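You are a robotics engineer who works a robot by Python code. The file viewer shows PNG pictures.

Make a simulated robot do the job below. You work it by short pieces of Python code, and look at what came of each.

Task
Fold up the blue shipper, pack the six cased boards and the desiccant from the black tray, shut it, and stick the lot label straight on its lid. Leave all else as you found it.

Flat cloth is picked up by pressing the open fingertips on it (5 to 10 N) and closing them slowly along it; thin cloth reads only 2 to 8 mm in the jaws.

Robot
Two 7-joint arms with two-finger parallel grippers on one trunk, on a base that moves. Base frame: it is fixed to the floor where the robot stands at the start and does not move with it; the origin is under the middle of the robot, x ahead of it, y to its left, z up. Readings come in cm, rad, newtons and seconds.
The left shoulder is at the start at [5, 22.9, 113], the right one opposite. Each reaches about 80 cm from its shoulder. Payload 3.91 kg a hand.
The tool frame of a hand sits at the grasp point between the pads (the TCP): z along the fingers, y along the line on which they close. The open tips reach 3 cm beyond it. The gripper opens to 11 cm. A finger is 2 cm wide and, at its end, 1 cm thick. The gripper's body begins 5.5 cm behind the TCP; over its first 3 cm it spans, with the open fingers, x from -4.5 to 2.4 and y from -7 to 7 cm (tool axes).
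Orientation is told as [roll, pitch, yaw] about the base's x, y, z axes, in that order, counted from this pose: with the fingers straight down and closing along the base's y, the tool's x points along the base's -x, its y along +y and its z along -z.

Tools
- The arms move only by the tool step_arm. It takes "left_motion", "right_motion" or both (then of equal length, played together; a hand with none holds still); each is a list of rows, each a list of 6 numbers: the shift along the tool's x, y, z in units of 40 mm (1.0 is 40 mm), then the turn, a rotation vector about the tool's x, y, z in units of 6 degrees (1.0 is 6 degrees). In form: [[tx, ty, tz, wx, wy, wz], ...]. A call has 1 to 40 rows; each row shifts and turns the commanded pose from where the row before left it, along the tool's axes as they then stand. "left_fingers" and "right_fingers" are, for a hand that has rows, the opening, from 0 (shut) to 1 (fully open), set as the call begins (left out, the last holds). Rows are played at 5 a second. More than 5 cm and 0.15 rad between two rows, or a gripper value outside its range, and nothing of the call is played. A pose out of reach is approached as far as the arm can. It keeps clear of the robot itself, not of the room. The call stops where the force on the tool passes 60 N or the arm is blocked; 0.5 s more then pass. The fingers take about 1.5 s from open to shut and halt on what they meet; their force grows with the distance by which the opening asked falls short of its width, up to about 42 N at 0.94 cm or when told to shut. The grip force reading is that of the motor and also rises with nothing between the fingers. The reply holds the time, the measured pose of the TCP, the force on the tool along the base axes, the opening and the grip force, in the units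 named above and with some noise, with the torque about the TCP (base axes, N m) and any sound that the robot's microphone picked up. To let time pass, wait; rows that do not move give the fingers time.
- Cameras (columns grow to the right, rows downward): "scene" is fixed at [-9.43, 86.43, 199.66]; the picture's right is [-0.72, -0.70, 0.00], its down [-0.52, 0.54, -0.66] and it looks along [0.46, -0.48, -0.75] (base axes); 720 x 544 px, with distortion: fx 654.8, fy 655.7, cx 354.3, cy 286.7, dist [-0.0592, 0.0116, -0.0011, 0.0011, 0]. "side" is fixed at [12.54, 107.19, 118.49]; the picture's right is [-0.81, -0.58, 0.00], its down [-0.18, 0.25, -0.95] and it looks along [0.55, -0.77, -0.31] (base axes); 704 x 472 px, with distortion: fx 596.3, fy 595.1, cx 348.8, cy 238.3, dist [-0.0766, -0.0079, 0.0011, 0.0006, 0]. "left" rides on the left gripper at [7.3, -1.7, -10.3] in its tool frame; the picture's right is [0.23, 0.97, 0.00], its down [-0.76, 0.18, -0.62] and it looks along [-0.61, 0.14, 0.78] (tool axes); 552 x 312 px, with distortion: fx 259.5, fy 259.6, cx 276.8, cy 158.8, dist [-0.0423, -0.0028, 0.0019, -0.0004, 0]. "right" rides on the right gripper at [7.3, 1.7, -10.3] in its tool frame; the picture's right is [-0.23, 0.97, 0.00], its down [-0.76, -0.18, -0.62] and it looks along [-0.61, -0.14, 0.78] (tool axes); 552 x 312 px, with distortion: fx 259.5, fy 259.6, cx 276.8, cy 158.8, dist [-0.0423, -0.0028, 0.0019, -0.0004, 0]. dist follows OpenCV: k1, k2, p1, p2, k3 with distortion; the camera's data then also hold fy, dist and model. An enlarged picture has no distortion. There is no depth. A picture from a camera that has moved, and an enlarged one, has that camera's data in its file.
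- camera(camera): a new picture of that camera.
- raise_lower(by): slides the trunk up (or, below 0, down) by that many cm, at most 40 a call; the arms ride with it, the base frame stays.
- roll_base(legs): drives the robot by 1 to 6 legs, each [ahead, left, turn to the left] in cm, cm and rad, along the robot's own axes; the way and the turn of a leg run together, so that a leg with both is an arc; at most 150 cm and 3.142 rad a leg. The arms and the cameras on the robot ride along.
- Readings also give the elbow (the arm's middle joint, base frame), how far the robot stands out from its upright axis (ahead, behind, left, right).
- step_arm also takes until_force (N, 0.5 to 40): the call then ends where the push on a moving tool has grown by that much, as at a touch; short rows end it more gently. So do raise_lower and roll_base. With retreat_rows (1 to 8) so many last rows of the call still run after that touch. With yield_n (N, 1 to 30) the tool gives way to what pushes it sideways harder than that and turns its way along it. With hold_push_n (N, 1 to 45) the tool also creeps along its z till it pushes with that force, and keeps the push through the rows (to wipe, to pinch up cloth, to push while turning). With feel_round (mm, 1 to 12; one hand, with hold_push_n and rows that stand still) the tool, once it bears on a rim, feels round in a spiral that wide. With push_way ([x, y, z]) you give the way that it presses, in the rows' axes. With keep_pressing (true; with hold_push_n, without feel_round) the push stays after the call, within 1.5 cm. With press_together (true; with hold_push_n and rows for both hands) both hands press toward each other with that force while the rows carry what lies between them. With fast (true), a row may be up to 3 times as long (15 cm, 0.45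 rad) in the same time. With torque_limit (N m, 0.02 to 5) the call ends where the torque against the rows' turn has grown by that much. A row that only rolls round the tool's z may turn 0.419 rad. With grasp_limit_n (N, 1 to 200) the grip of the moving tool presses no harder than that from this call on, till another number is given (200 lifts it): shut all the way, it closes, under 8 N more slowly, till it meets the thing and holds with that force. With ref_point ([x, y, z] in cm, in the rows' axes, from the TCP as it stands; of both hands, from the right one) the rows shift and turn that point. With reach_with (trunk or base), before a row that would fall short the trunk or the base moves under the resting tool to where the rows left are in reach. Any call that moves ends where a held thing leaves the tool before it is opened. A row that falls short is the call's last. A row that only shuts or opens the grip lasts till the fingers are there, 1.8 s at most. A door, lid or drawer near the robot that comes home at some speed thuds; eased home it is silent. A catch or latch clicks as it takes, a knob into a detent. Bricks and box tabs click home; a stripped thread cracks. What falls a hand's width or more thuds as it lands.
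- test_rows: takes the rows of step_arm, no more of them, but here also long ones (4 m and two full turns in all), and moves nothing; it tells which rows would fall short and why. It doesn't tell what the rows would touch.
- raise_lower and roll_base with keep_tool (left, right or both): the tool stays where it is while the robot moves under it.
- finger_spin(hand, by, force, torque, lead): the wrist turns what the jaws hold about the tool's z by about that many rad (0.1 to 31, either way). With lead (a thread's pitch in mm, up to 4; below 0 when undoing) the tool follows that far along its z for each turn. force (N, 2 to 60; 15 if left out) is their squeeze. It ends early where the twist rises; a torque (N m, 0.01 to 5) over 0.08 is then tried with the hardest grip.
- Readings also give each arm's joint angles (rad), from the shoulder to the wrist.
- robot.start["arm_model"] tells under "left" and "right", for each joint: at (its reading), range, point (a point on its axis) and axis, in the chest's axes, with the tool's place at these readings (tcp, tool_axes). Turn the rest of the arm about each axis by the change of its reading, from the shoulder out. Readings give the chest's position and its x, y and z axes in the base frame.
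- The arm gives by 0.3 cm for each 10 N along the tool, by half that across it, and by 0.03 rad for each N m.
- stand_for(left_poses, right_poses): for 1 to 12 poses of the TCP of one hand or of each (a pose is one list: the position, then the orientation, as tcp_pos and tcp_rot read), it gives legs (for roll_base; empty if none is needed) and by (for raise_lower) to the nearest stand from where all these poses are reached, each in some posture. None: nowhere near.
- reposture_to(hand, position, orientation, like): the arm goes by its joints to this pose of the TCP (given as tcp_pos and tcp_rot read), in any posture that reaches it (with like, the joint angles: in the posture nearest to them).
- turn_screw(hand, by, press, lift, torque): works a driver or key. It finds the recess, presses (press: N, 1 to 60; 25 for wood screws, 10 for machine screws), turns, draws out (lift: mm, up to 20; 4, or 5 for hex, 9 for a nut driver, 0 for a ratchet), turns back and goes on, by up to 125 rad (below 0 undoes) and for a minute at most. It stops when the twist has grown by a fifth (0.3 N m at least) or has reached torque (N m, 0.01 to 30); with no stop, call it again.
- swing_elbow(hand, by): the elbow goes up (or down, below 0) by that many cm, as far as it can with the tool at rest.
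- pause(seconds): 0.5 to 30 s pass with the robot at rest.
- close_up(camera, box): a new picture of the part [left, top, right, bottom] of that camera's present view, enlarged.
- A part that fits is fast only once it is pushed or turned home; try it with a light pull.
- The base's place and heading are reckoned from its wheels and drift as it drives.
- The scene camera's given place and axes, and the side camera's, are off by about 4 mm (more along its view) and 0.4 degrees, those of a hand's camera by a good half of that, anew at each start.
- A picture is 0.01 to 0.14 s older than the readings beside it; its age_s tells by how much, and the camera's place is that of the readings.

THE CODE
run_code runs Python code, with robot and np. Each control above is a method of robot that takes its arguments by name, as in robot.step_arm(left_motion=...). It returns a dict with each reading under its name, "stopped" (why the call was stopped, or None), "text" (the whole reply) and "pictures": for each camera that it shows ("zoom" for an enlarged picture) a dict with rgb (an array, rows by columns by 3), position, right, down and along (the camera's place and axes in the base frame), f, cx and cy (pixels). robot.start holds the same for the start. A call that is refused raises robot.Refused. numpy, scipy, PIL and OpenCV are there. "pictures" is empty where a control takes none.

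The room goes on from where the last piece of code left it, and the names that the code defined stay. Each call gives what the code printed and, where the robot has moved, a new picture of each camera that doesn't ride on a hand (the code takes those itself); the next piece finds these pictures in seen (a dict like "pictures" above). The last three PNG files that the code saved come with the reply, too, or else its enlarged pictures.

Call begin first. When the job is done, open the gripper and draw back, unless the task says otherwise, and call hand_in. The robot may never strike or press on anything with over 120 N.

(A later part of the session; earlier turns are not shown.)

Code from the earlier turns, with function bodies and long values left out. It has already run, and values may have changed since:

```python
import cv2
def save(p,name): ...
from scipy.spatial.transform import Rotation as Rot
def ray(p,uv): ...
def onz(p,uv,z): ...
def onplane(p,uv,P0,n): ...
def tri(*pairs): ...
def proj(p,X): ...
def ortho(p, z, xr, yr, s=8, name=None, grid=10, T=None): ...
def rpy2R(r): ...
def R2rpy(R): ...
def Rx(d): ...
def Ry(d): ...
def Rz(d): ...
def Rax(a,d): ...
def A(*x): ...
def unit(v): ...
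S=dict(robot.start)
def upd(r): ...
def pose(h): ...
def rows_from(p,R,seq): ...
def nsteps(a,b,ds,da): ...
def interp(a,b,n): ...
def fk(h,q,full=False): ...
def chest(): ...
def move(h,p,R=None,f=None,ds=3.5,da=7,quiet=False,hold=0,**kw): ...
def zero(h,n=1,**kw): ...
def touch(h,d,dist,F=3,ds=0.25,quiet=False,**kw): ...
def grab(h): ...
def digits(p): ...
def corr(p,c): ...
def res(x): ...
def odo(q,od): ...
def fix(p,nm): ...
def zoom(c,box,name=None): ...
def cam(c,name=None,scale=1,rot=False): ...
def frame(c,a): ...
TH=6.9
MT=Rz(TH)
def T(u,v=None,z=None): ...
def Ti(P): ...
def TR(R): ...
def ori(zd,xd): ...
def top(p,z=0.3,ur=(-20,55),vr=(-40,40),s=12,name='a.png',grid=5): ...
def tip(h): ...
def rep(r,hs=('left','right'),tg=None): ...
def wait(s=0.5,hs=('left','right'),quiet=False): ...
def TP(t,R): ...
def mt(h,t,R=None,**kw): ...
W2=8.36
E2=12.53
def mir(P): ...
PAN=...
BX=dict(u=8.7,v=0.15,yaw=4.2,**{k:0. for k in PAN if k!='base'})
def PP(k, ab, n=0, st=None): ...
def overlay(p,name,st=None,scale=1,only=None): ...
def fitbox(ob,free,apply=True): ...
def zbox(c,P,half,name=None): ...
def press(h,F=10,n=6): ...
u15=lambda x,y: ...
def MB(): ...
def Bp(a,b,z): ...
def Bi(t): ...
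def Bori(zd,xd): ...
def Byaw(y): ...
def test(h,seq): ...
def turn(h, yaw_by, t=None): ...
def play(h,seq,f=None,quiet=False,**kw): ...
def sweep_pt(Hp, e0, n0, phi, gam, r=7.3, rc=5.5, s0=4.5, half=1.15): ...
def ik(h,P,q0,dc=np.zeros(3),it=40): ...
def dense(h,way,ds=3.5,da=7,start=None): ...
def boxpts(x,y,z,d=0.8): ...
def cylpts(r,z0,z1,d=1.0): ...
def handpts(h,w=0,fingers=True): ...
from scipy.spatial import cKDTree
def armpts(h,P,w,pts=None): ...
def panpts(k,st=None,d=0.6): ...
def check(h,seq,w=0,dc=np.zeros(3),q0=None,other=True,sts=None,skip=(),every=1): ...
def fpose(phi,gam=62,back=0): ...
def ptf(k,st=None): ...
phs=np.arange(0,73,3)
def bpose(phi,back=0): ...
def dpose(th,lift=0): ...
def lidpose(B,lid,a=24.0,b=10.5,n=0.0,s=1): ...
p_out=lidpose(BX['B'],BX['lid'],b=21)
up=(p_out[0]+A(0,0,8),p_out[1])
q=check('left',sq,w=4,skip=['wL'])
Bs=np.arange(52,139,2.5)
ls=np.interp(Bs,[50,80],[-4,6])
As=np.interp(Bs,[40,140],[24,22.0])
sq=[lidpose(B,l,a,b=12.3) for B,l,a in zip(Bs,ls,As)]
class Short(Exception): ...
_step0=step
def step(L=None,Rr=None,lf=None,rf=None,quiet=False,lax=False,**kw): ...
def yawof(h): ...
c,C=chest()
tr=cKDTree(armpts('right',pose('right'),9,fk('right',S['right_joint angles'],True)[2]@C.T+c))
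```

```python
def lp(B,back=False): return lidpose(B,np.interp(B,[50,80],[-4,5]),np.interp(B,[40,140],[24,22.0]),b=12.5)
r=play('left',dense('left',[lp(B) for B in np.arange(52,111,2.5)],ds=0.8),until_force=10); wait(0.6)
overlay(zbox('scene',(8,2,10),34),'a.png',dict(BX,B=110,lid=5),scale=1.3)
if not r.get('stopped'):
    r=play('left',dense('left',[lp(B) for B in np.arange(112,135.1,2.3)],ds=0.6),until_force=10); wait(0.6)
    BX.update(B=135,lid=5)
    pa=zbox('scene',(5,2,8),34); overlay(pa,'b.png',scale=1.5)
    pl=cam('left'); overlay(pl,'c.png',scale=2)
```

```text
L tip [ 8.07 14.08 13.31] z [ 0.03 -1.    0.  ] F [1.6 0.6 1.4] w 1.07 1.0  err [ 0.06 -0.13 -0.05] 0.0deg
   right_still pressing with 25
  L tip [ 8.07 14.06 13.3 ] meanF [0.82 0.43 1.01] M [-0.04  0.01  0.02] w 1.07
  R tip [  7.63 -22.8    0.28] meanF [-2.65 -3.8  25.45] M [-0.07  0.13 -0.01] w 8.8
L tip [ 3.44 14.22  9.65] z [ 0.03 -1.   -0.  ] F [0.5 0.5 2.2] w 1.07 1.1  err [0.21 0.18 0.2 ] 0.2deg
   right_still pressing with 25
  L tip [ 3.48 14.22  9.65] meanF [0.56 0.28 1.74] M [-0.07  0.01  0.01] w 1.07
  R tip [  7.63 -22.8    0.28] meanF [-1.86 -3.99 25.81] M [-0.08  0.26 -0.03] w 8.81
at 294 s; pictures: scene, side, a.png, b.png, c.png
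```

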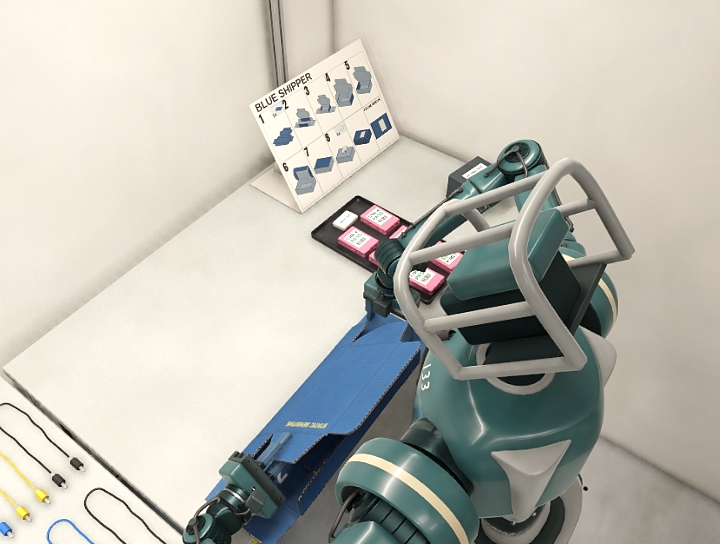

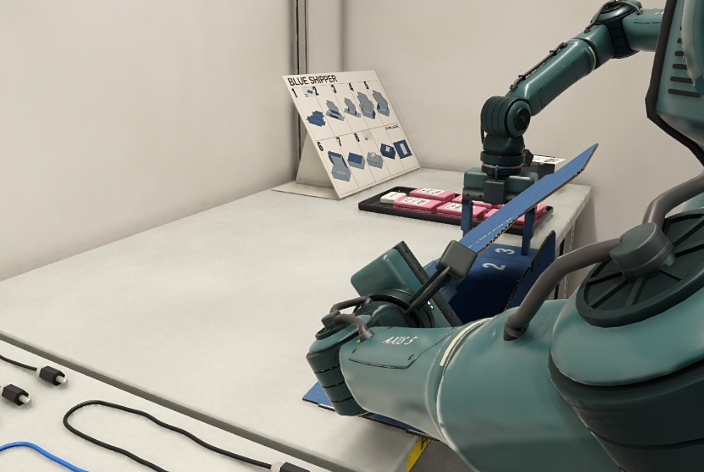

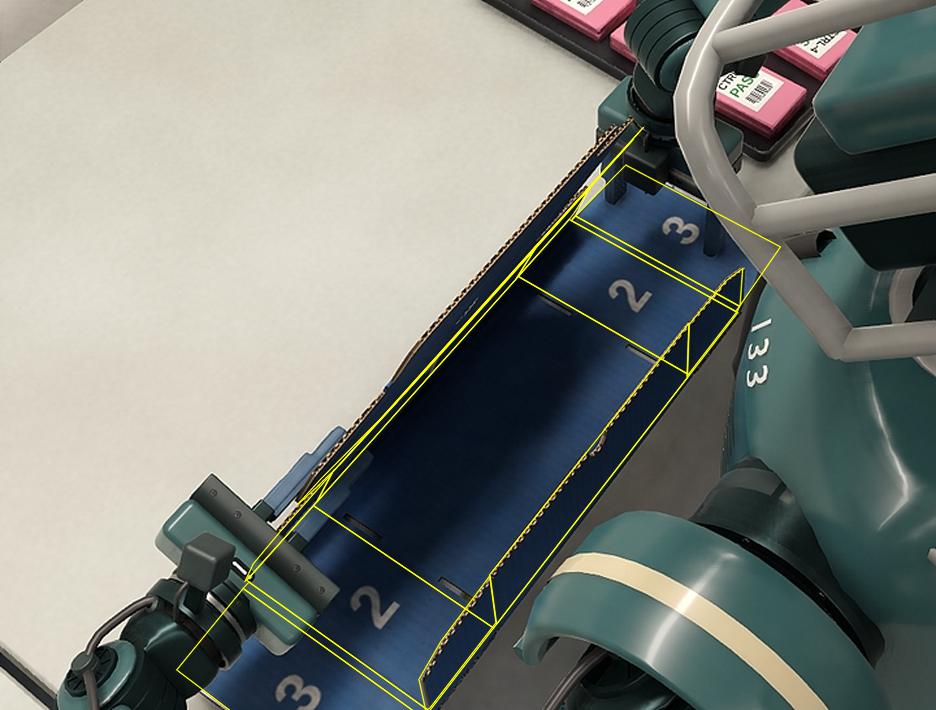

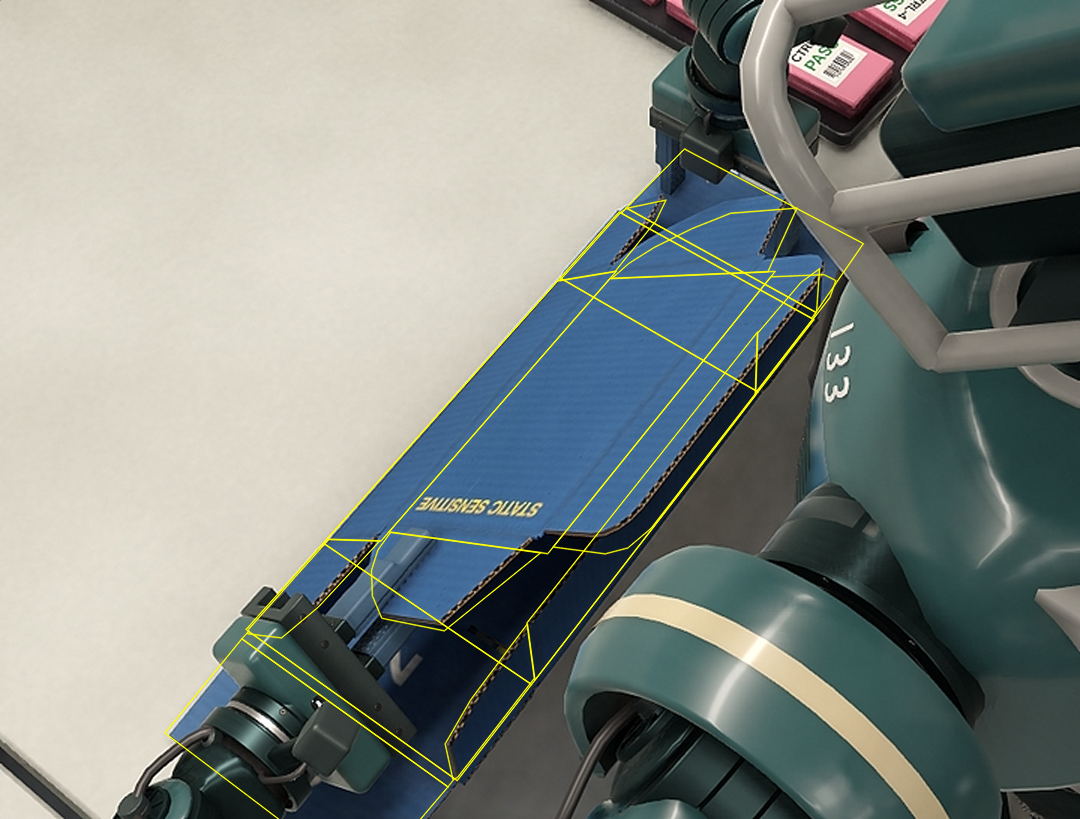

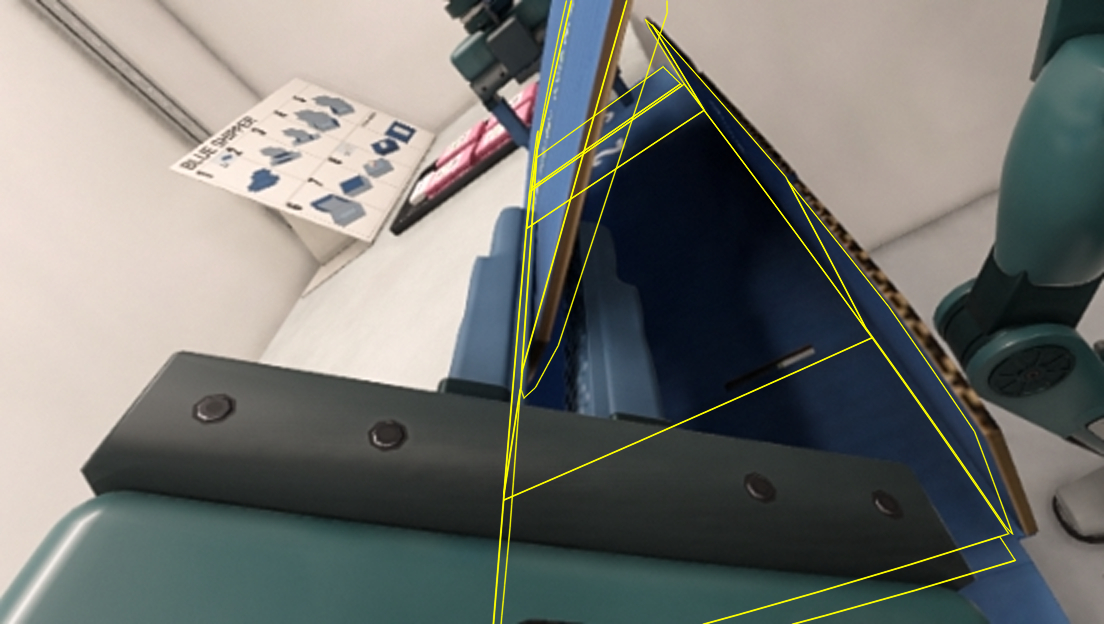

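```python
play('left',[lp(136),lp(137.3),lp(137.3)],until_force=10)
play('left',dense('left',[lidpose(B,np.interp(B,[90,130],[0,4]),22.5,12.5) for B in np.arange(134,89,-4)],ds=1.2),f=0.1)
upd(robot.step_arm(left_motion=[[0]*6]*3,left_fingers=0.6)); wait(1,['left'])
BX.update(B=90,lid=0)
play('left',dense('left',[lidpose(90,0,22.5,22)],ds=1.5))
pa=zbox('scene',(10,2,10),34); overlay(pa,'b.png',scale=1.5)
pl=cam('left'); overlay(pl,'c.png',scale=2)
```

```text
L tip [ 2.86 13.89  9.03] z [ 0.04 -1.   -0.  ] F [0.  0.3 2. ] w 1.07 0.5  err [-0.05 -0.14  0.02] 0.3deg
   right_still pressing with 25
L tip [13.07 14.38 14.27] z [ 0.03 -1.    0.  ] F [-0.1  0.1  0. ] w 1.09 0.1  err [-0.24 -0.01 -0.02] 0.2deg
   right_still pressing with 25
  L tip [13.1  14.46 14.16] meanF [ 0.03 -0.23  0.05] M [ 0.01 -0.02  0.02] w 6.61
L tip [12.92 23.87 14.43] z [ 0.03 -1.    0.01] F [-0.2 -0.2 -0.3] w 6.61 0.1  err [-0.08 -0.02  0.12] 0.4deg
   right_still pressing with 25
at 302 s; pictures: scene, side, b.png, c.png
```

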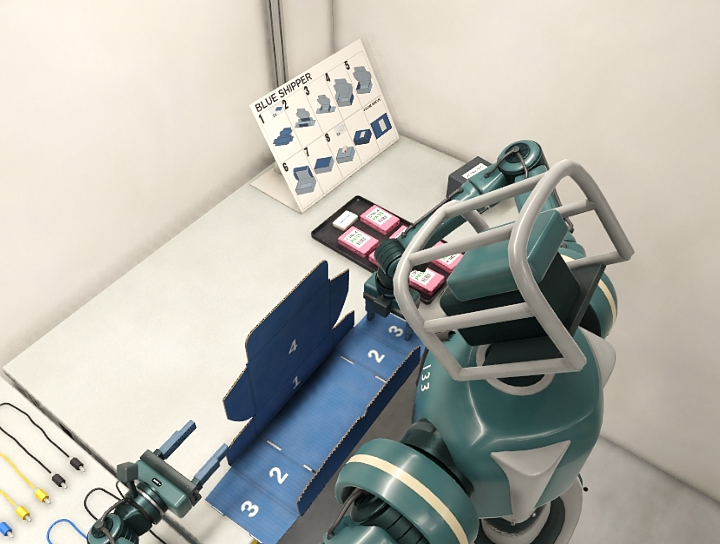

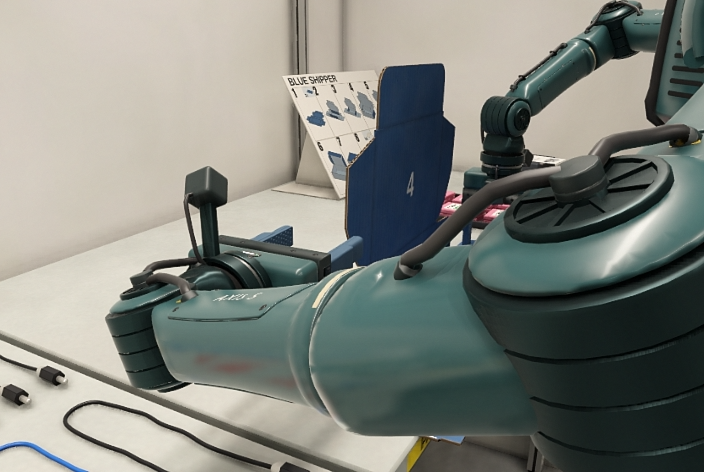

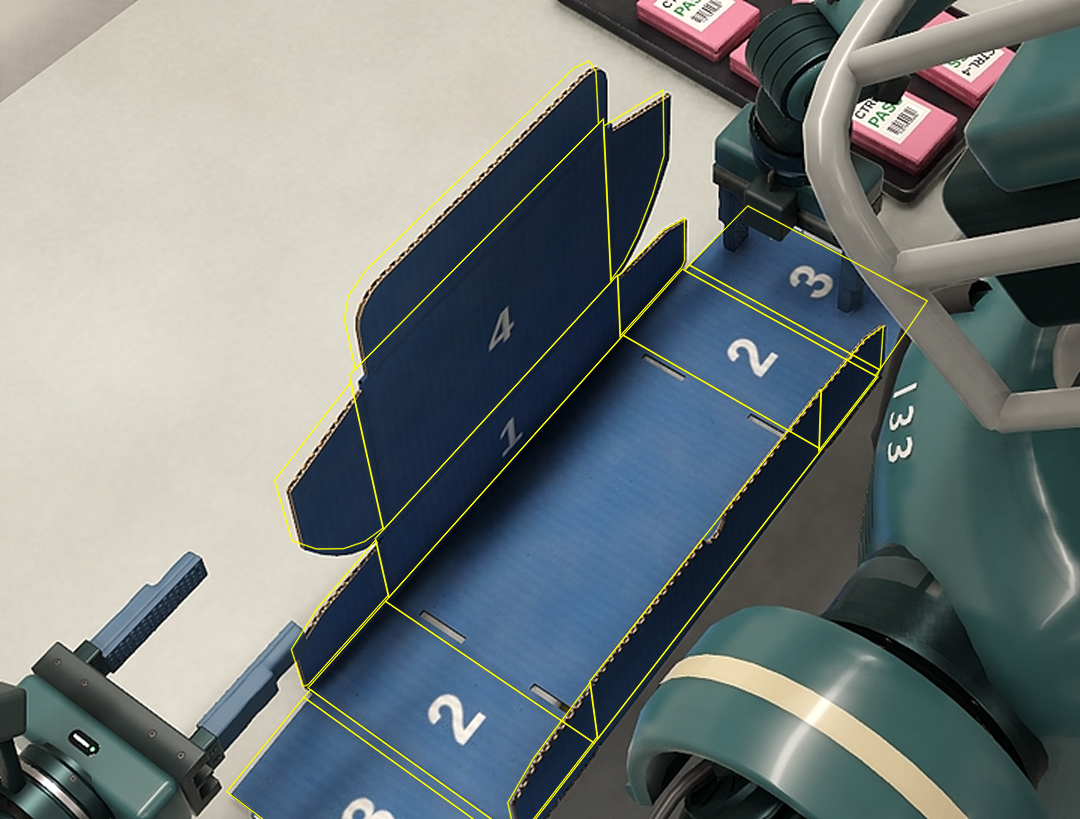

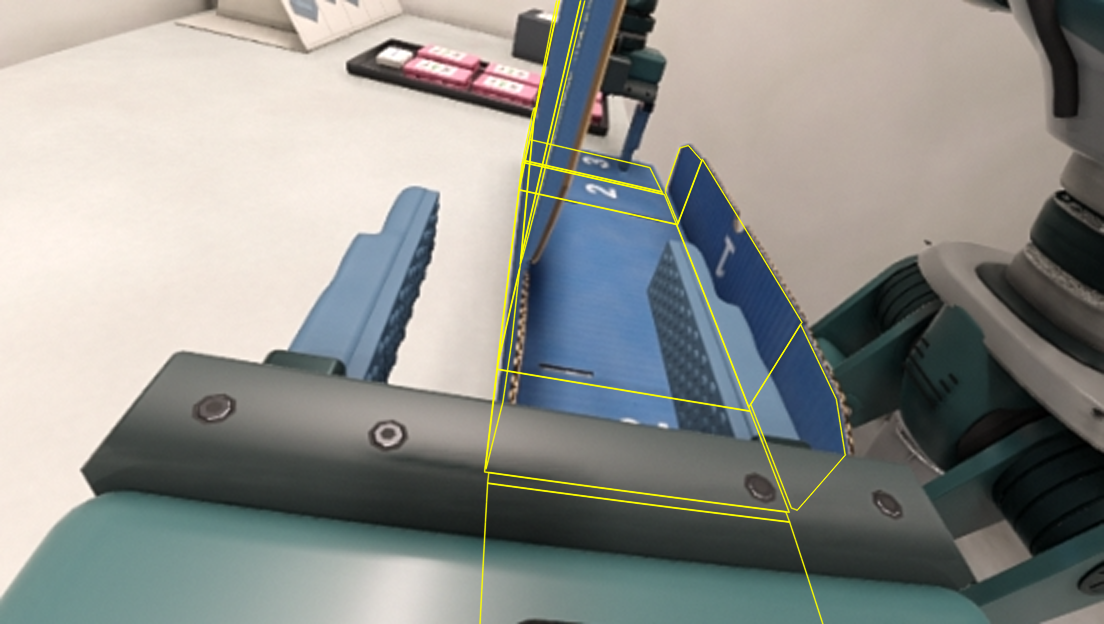

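```python
BX.update(B=91,lid=1,wL=0,F=91.5)
FING=np.concatenate([boxpts((-1,1),(-1,1),(-2.5,0),0.25),boxpts((-1.15,1.15),(-1.55,1.55),(-8.5,-2.5),0.3)])   # shut fingers, from the tip
def inside(k,ab):
    o=np.array(PAN[k][3],np.float32); return np.array([cv2.pointPolygonTest(o,(float(x),float(y)),False)>=0 for x,y in ab])
from matplotlib.path import Path as MPath
def pushpose(k,st,ab,R,gap=0,side=-1,pts=None):
    # shut fingers, tip centre over (a,b) of panel k, just touching its outer face (side=-1) or inner face (+1)
    Rp,tp=ptf(k,st); Q=(FING if pts is None else pts)@(Rp.T@MT.T@R).T+A(ab[0],ab[1],0)
    m=MPath(np.array(PAN[k][3])).contains_points(Q[:,:2]); d=(side*Q[m,2]).min()
    return TP(Rp@A(ab[0],ab[1],side*(0.15+gap-d))+tp,R)
def lean(s,tilt,az,xs=1):
    # hand leans outward (side s) by tilt, swung toward the robot by az; camera outward/up (xs=1)
    o=A(-np.sin(np.radians(az)),s*np.cos(np.radians(az)),0); t=np.radians(tilt)
    return Bori(-(o*np.sin(t)+A(0,0,np.cos(t))),xs*(o*np.cos(t)-A(0,0,np.sin(t))))*1 if False else Bori(-(o*np.sin(t)+A(0,0,np.cos(t))),xs*o)
def earB_pose(phi,s,gap=0):
    n='L' if s>0 else 'R'; k='eB'+n
    return pushpose(k,dict(BX,**{k:phi}),(W2+2.2,s*(E2+6.2)),lean(s,40,np.interp(phi,[15,90],[0,32])),gap)
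def fingcheck(seq,sts,skip):
    w=(99,)
    for i,(P,st) in enumerate(zip(seq,sts)):
        tr=cKDTree((FING+A(0,0,3))@P[1].T+P[0])
        for k in PAN:
            if k not in skip: w=min(w,(round(float(tr.query(panpts(k,st))[0].min()),1),i,k))
    print(' fingers',w)
phs=np.arange(0,131,5); sq=[earB_pose(p,1) for p in phs]; sts=[dict(BX,eBL=p) for p in phs]
p0=earB_pose(0,1,1.2); print(Bi(Ti(p0[0]+3*p0[1][:,2])),Bi(Ti(sq[-1][0]+3*sq[-1][1][:,2])))
pre=(p0[0]+A(0,5,5)@MT.T,p0[1])
q=check('left',dense('left',[pre,p0]),w=0)
check('left',sq,sts=sts,q0=q); fingcheck(sq,sts,['eBL']); test('left',[pre,p0]+sq);
```

```text
Traceback (most recent call last):
  File "code37", line 6, in <module>
    from matplotlib.path import Path as MPath
ModuleNotFoundError: No module named 'matplotlib'
at 302 s; pictures: none, as the robot has not moved
```

```python
def inpoly(o,P):
    o=np.array(o,float); m=np.zeros(len(P),bool)
    for (x1,y1),(x2,y2) in zip(o,np.roll(o,1,0)):
        if y1!=y2: m^=((y1>P[:,1])!=(y2>P[:,1]))&(P[:,0]<(x2-x1)*(P[:,1]-y1)/(y2-y1)+x1)
    return m
def pushpose(k,st,ab,R,gap=0,side=-1,pts=None):
    Rp,tp=ptf(k,st); Q=(FING if pts is None else pts)@(Rp.T@MT.T@R).T+A(ab[0],ab[1],0)
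    m=inpoly(PAN[k][3],Q[:,:2]); d=(side*Q[m,2]).min()
    return TP(Rp@A(ab[0],ab[1],side*(0.15+gap-d))+tp,R)
def lean(s,tilt,az,xs=1):
    o=A(-np.sin(np.radians(az)),s*np.cos(np.radians(az)),0); t=np.radians(tilt)
    return Bori(-(o*np.sin(t)+A(0,0,np.cos(t))),xs*o)
def earB_pose(phi,s,gap=0):
    n='L' if s>0 else 'R'; k='eB'+n
    return pushpose(k,dict(BX,**{k:phi}),(W2+2.2,s*(E2+6.2)),lean(s,40,np.interp(phi,[15,90],[0,32])),gap)
def fingcheck(seq,sts,skip):
    w=(99,)
    for i,(P,st) in enumerate(zip(seq,sts)):
        tr=cKDTree((FING+A(0,0,3))@P[1].T+P[0])
        for k in PAN:
            if k not in skip: w=min(w,(round(float(tr.query(panpts(k,st))[0].min()),1),i,k))
    print(' fingers',w)
def btip(P): return Bi(Ti(P[0]+3*P[1][:,2]))
def off(P,a=0,b=0,z=0): return (P[0]+MT@MB()@A(a,b,z),P[1])
phs=np.arange(0,131,5); sq=[earB_pose(p,1) for p in phs]; sts=[dict(BX,eBL=p) for p in phs]
p0=earB_pose(0,1,1.2); print(btip(p0),btip(sq[-1]))
pre=off(p0,0,6,6)
q=check('left',dense('left',[pre,p0]),w=0)
check('left',sq,sts=sts,q0=q); fingcheck(sq,sts,['eBL']); test('left',[pre,p0]+sq);
```

```text
[11.19 18.73  2.4 ] [2.89 9.35 2.25]
left 29 {'err': (0.0, 28), 'ang': (72.8, 25), 'marg': (0.0, 12, 7), 'other': (38.1, 15), 'table': (1.8, 28), 'body': (3.7, 28, 'wL')} q [ 0.51  0.83 -0.56  1.66 -1.58  1.37 -3.  ]
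left 27 {'err': (11.5, 13), 'ang': (70.5, 0), 'marg': (0.0, 0, 7), 'other': (28.8, 26), 'table': (1.6, 9), 'body': (0.1, 26, 'eFL')} q [ 1.42  1.01 -2.04  2.27 -2.53  0.59 -2.4 ]
 fingers (1.4, 19, '2L')
left left hand would fall short: row 1, 2, 3, 4, 5, 6, 7, 8, 9, 10, 11, 12, 13, 14, 15, 16, 17, 18, 19, 20, 21, 22, 23, 24, 25, 26, 27, 28, 29 (row 1: joint 6, 7 at its end (1 is at the shoulder); short by 2.6 cm and 1.501 rad; another posture of the arm reaches the last pose; with reach_with the robot looks for a place from which the rows are in reach)
at 302 s; pictures: scene, side
```

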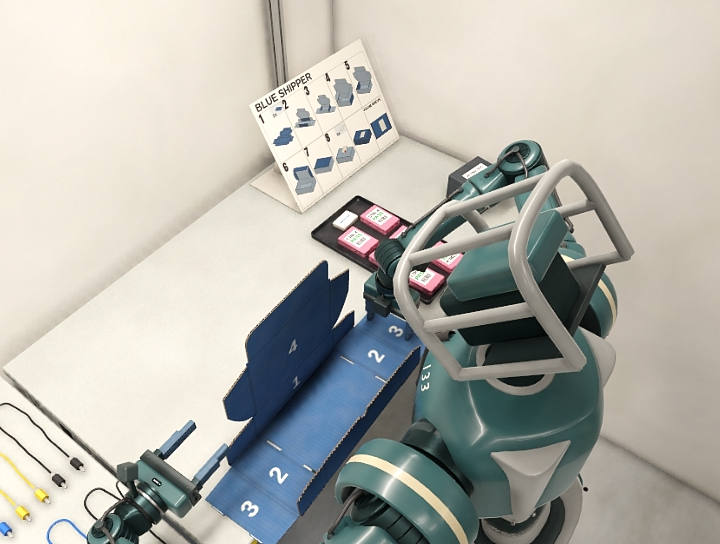

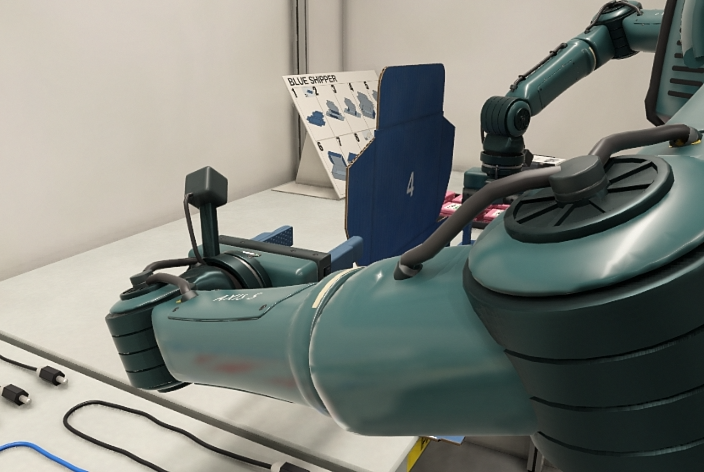

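```python
def earB_pose(phi,s,gap=0):
    n='L' if s>0 else 'R'; k='eB'+n
    return pushpose(k,dict(BX,**{k:phi}),(W2+2.4,s*(E2+6.2)),lean(s,46,np.interp(phi,[25,100],[0,22]),-1),gap)
phs=np.arange(0,131,5); sq=[earB_pose(p,1) for p in phs]; sts=[dict(BX,eBL=p) for p in phs]
p0=earB_pose(0,1,1.0); print(btip(p0),btip(sq[-1]))
pre=off(p0,0,6,6)
q=check('left',dense('left',[pre,p0]),w=0)
check('left',sq,sts=sts,q0=q); fingcheck(sq,sts,['eBL']); test('left',[pre,p0]+sq);
```

```text
[10.98 18.73  2.6 ] [2.84 9.41 2.45]
left 10 {'err': (0.0, 9), 'ang': (0.0, 9), 'marg': (0.78, 0, 6), 'other': (38.9, 9), 'table': (1.9, 9), 'body': (4.2, 9, 'eBL')} q [ 0.93  1.06 -1.25  1.62 -1.09  0.99 -1.31]
left 27 {'err': (0.0, 26), 'ang': (0.0, 26), 'marg': (0.29, 20, 4), 'other': (29.0, 26), 'table': (1.7, 12), 'body': (0.7, 20, 'eFL')} q [ 0.81  1.11 -1.36  2.2  -2.09  0.58 -0.05]
 fingers (1.6, 7, '2L')
left every row is in reach
at 302 s; pictures: scene, side
```

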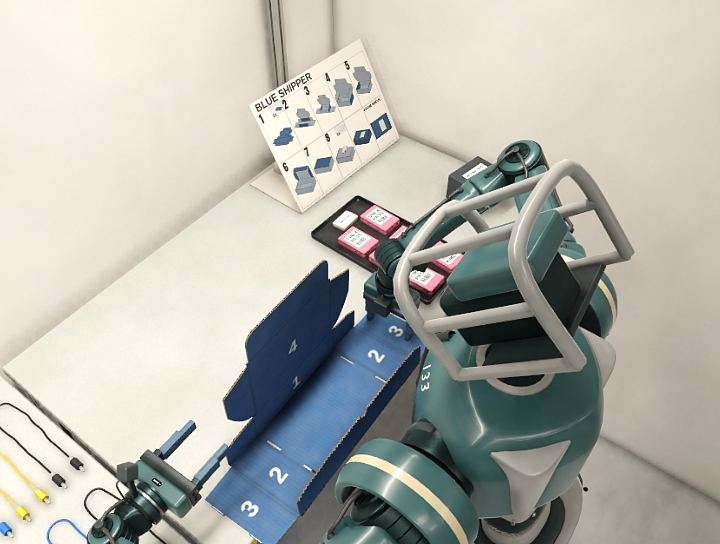

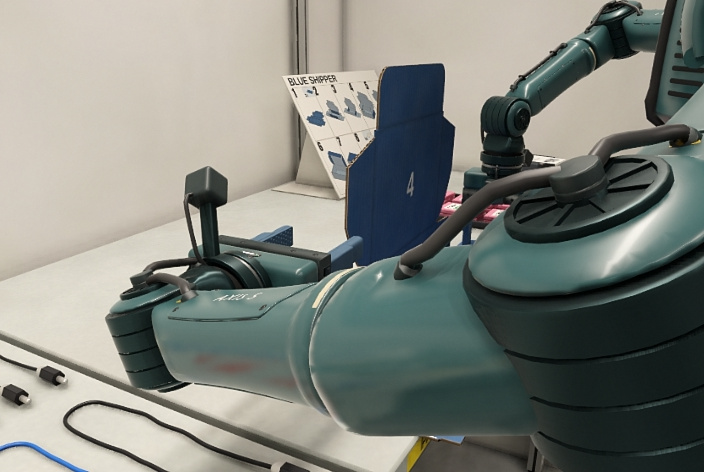

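```python
def earB_pose(phi,s,gap=0):
    n='L' if s>0 else 'R'; k='eB'+n
    return pushpose(k,dict(BX,**{k:phi}),(W2+2.4,s*(E2+6.1)),lean(s,45,np.interp(phi,[25,100],[0,13]),-1),gap)
sq=[earB_pose(p,1) for p in phs]; p0=earB_pose(0,1,1.0); pre=off(p0,0,6,6)
check('left',sq,sts=sts,q0=q)
play('left',dense('left',[pre],ds=2.5),f=0); play('left',dense('left',[p0],ds=1.5),until_force=6)
r=play('left',dense('left',sq,ds=0.7),until_force=8); wait(0.6,['left'])
overlay(zbox('scene',(8,14,4),20),'a.png',dict(BX,eBL=130),scale=1.3)
play('left',dense('left',[earB_pose(p,1) for p in range(120,59,-10)],ds=1.2)); wait(0.6,['left'])
BX['eBL']=87
pa=zbox('scene',(8,14,4),20); overlay(pa,'b.png',scale=1.5)
pl=cam('left'); overlay(pl,'c.png',scale=2)
```

```text
left 27 {'err': (0.0, 26), 'ang': (0.0, 26), 'marg': (0.37, 20, 4), 'other': (29.2, 26), 'table': (1.7, 14), 'body': (0.3, 26, 'wL')} q [ 0.88  1.1  -1.39  2.13 -1.77  0.62 -0.42]
L tip [15.63 26.58  8.57] z [ 0.02 -0.7  -0.71] F [ 0.4 -0.1 -0.1] w 0.01 30.9  err [ 0.1  -0.03 -0.02] 0.4deg
   right_still pressing with 25
L tip [15.78 20.64  2.37] z [ 0.03 -0.71 -0.71] F [-0.9 -0.3 -0.4] w 0.01 30.6  err [ 0.04  0.04 -0.23] 0.2deg
   right_still pressing with 25
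L tip [ 9.32 19.34  2.62] z [ 0.09 -0.7  -0.71] F [ 0.8  1.  -0.7] w 0.01 30.8  err [1.68 8.14 0.16] 7.6deg
  STOPPED: stopped in row 14 (left hand): the force on the tool changed by as much as was asked; the commanded pose now lies on the row's line, as far along as t
   right_still pressing with 25
  L tip [ 9.3  19.34  2.6 ] meanF [0.8  0.49 0.18] M [-0.04 -0.01  0.  ] w 0.01
L tip [ 8.5  18.49  2.51] z [ 0.09 -0.7  -0.71] F [0.5 0.1 0.4] w 0.01 30.5  err [-0.    0.04  0.05] 0.4deg
   right_still pressing with 25
  L tip [ 8.49 18.46  2.51] meanF [-0.25 -0.26  0.05] M [-0.02  0.01  0.01] w 0.01
at 316 s; pictures: scene, side, a.png, b.png, c.png
```

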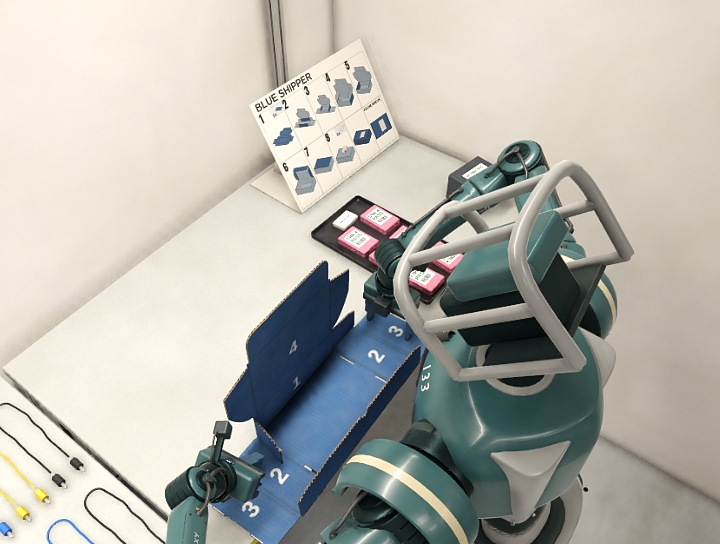

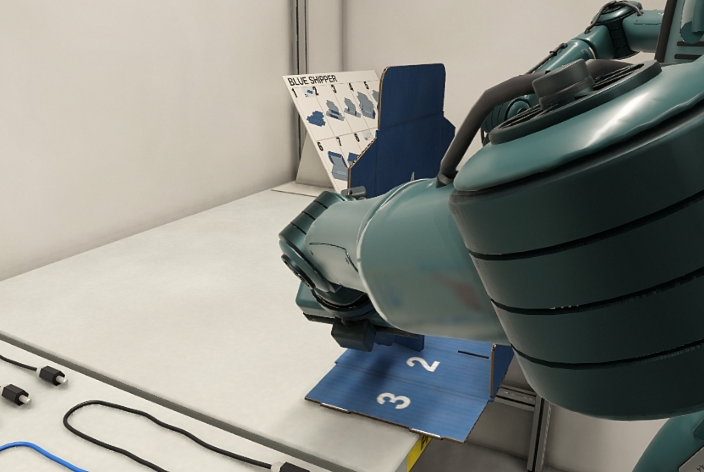

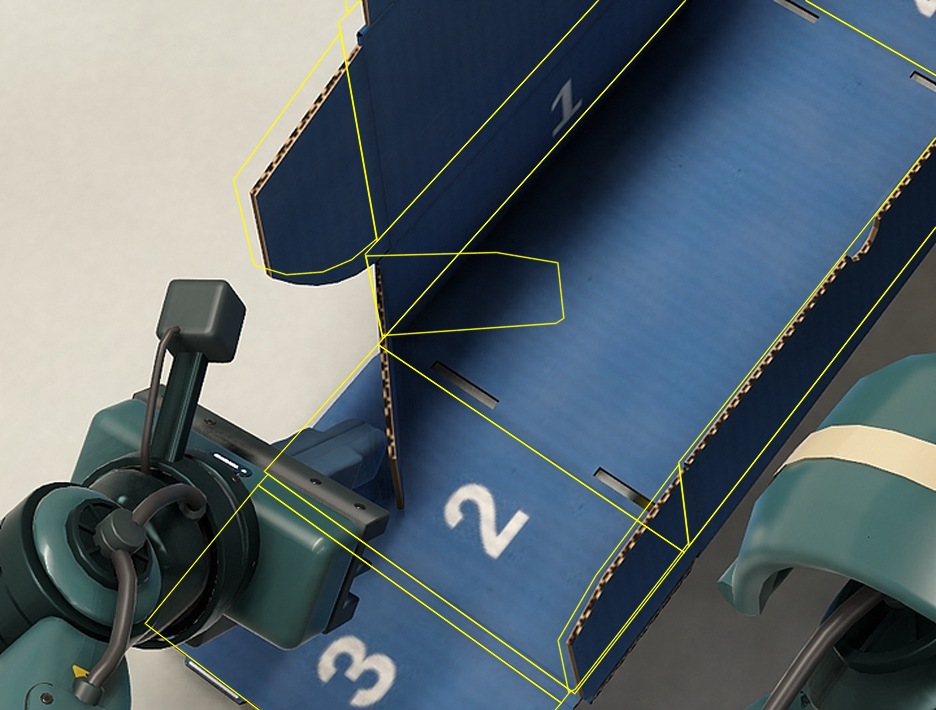

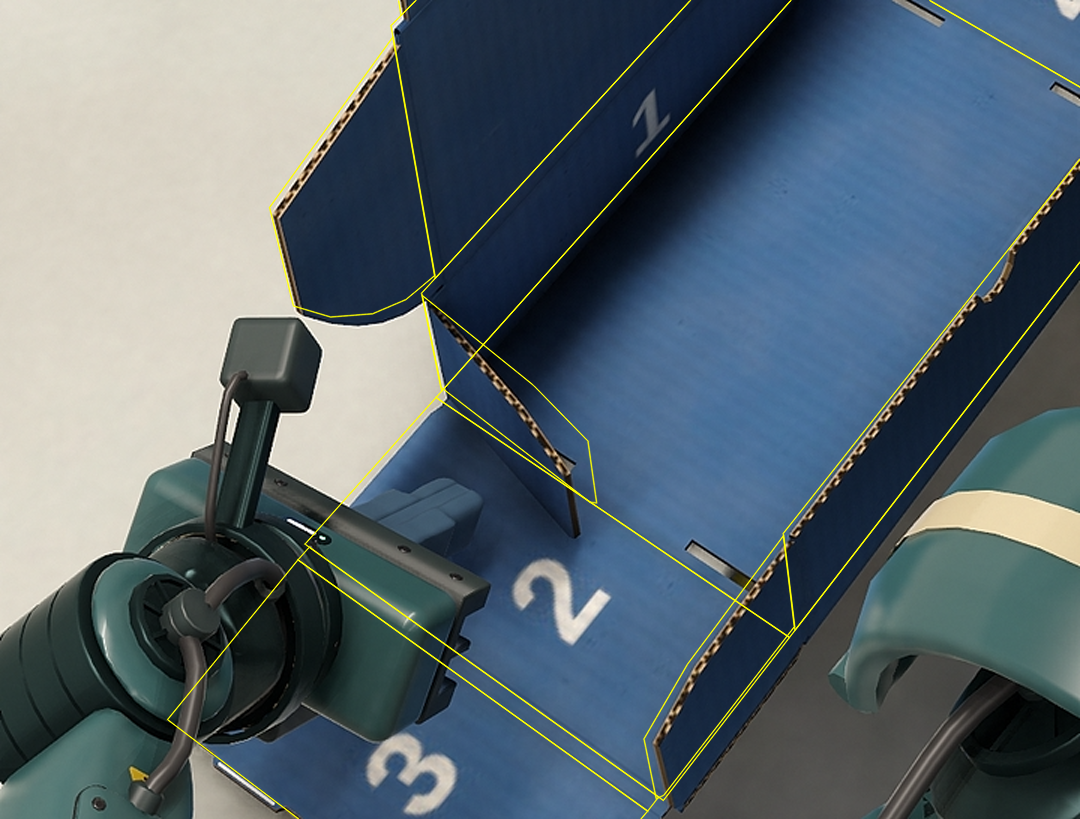

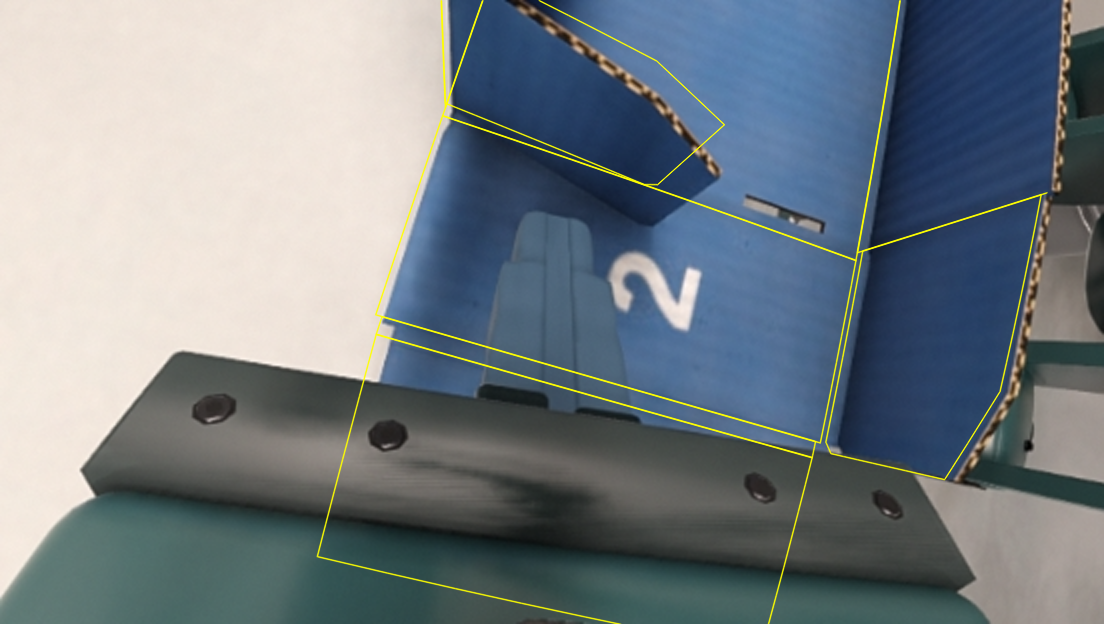

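```python
u2=lambda x,y:(np.array([x,y])+0.5)/2-0.5
fitbox([(pl,'base',(-6.15,12.18,.15),u2(823,226)),(pl,'base',(-2.7,12.18,.15),u2(745,200)),(pa,'base',(-2.7,12.18,.15),u15(690,545)),(pa,'base',(2.7,-12.18,.15),u15(943,19)),
  (pa,'eBL',(13.85,20.47),u15(570,473)),(pa,'eBL',(9.0,20.47),u15(577,534)),(pl,'eBL',(13.85,20.47),u2(718,174)),(pa,'eFL',(-13.85,20.47),u15(657,742)),(pa,'wL',(29.2,18.1),u15(277,215))],['u','v','yaw','eBL','F','lid'])
def earB_pose(phi,s,gap=0):
    n='L' if s>0 else 'R'; k='eB'+n
    return pushpose(k,dict(BX,**{k:phi}),(W2+2.4,s*(E2+6.1)),lean(s,45,np.interp(phi,[25,100,135],[0,15,22]),-1),gap)
phs=np.arange(70,136,5); sq=[earB_pose(p,1) for p in phs]; sts=[dict(BX,eBL=p) for p in phs]
check('left',sq,sts=sts)
def sweep(h,way,F=10,ds=0.7,**kw):
    r=play(h,dense(h,way,ds=ds),until_force=F,**kw)
    if r.get('stopped'): raise Short('stopped')
    return r
sweep('left',sq); wait(0.6,['left'])
overlay(zbox('scene',(8,14,4),20),'a.png',dict(BX,eBL=135),scale=1.3)
play('left',dense('left',[earB_pose(p,1) for p in range(125,59,-10)],ds=1.2)); wait(0.6,['left'])
BX['eBL']=87
pa=zbox('scene',(8,14,4),20); overlay(pa,'b.png',scale=1.5)
pl=cam('left'); overlay(pl,'c.png',scale=2)
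```

```text
{'u': 5.08, 'v': 1.55, 'yaw': 2.59, 'eBL': 76.57, 'F': 92.44, 'lid': 0.56} res [ 0.03  0.01 -0.   -0.07 -0.1  -0.13 -0.04  0.1  -0.05  0.01  0.04  0.05  0.11 -0.   -0.01  0.02  0.02 -0.04]
left 14 {'err': (0.0, 13), 'ang': (0.0, 13), 'marg': (0.3, 11, 4), 'other': (28.6, 13), 'table': (1.7, 0), 'body': (0.2, 13, 'wL')} q [ 0.79  1.09 -1.33  2.21 -2.12  0.63 -0.01]
L tip [ 7.98 10.76  2.42] z [ 0.3  -0.64 -0.71] F [-0.3  1.5  0.4] w 0.01 31.2  err [ 0.15  0.01 -0.04] 0.2deg
   right_still pressing with 25
  L tip [ 7.99 10.68  2.57] meanF [ 0.12  1.54 -0.62] M [-0.   -0.01  0.02] w 0.01
L tip [ 7.6  18.22  2.36] z [ 0.13 -0.7  -0.7 ] F [-0.7  0.1  0.9] w 0.01 31.6  err [-0.08  0.28 -0.12] 0.5deg
   right_still pressing with 25
  L tip [ 7.62 18.01  2.36] meanF [0.14 0.09 0.22] M [-0.01 -0.01  0.04] w 0.01
at 324 s; pictures: scene, side, a.png, b.png, c.png
```

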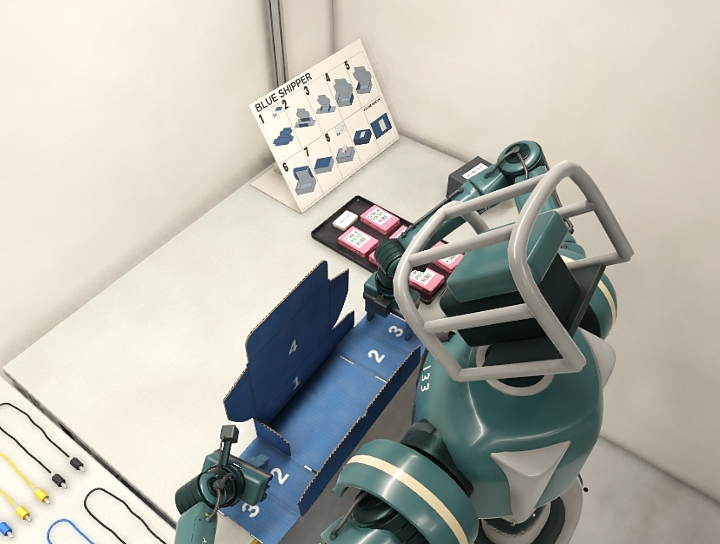

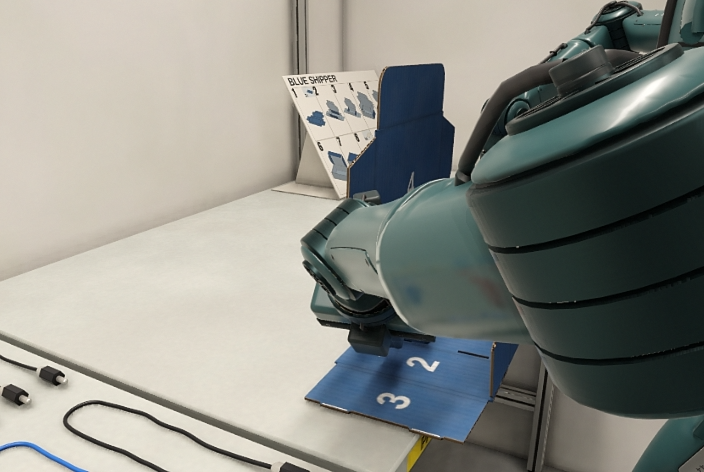

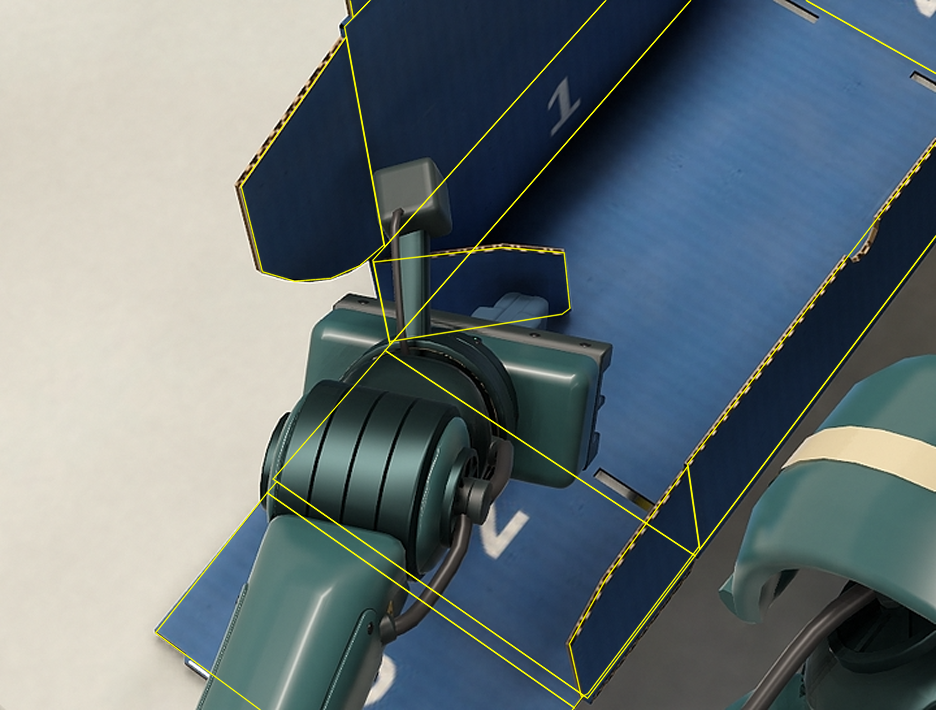

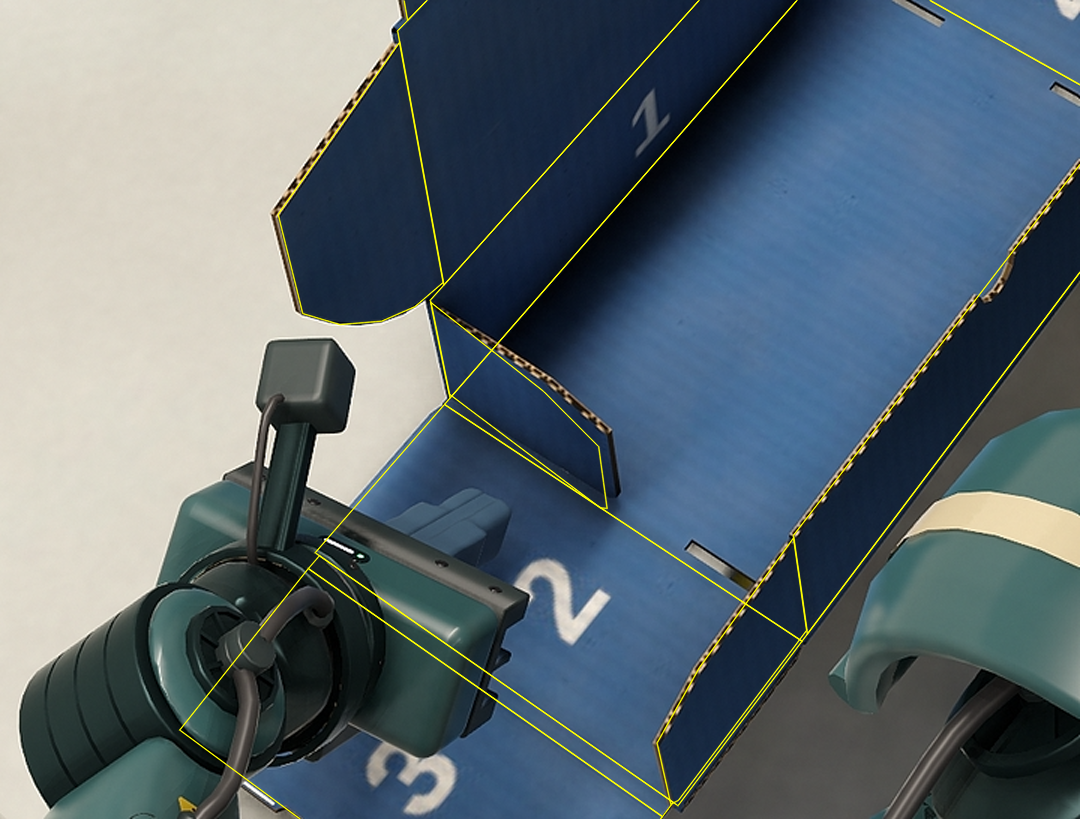

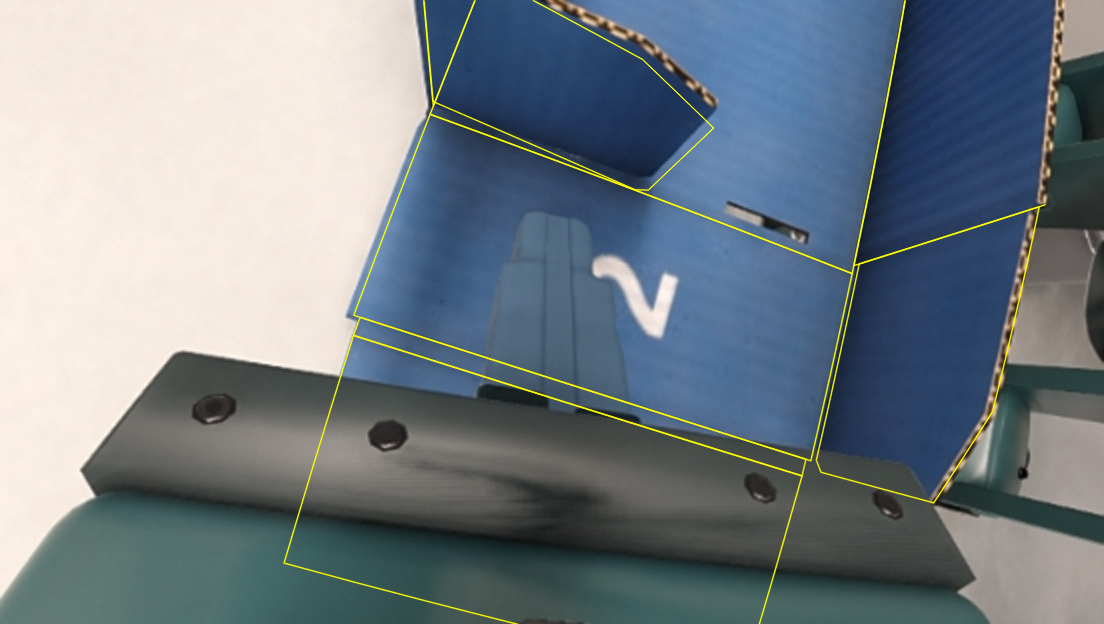

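```python
BX['eBL']=92.5
def earF_pose(phi,s,gap=0,z=2.2):
    n='L' if s>0 else 'R'; k='eF'+n
    return pushpose(k,dict(BX,**{k:phi}),(-W2-z,s*(E2+5.8)),lean(s,12,np.interp(phi,[0,90],[30,0]),-1),gap)
phs=np.arange(0,132,4.37); sq=[earF_pose(p,1) for p in phs]; sts=[dict(BX,eFL=p) for p in phs]
p0=earF_pose(0,1,1.2); print(btip(p0),btip(sq[-1]))
cur=pose('left'); way=[off(cur,0,8,3),off(p0,6,9,9),off(p0,0,5,8),p0]
q=check('left',dense('left',way),w=0); fingcheck(dense('left',way),[BX]*99,[])
check('left',sq,sts=sts,q0=q); fingcheck(sq,sts,['eFL']); r=test('left',way+sq);
```

```text
[-11.14  18.33   2.47] [-2.78 10.    2.11]
left 15 {'err': (9.4, 11), 'ang': (14.7, 11), 'marg': (0.0, 8, 4), 'other': (32.7, 14), 'table': (2.6, 0), 'body': (3.5, 0, 'wL')} q [ 0.76  1.23 -1.36  2.51 -2.28  1.35  0.43]
 fingers (1.4, 14, 'eFL')
left 31 {'err': (3.9, 0), 'ang': (6.1, 0), 'marg': (0.0, 0, 4), 'other': (22.4, 30), 'table': (1.9, 15), 'body': (2.8, 29, 'F')} q [ 0.97  0.81 -1.35  2.26 -2.    1.44 -0.13]
 fingers (1.1, 23, 'eBL')
left left hand would fall short: row 2, 3, 4, 5, 6, 7, 8, 9, 10, 11 (row 2: joint 4 at its end (1 is at the shoulder); short by 0.5 cm and 0.035 rad; another posture of the arm reaches the last pose; with reach_with the robot looks for a place from which the rows are in reach)
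at 324 s; pictures: scene, side
```

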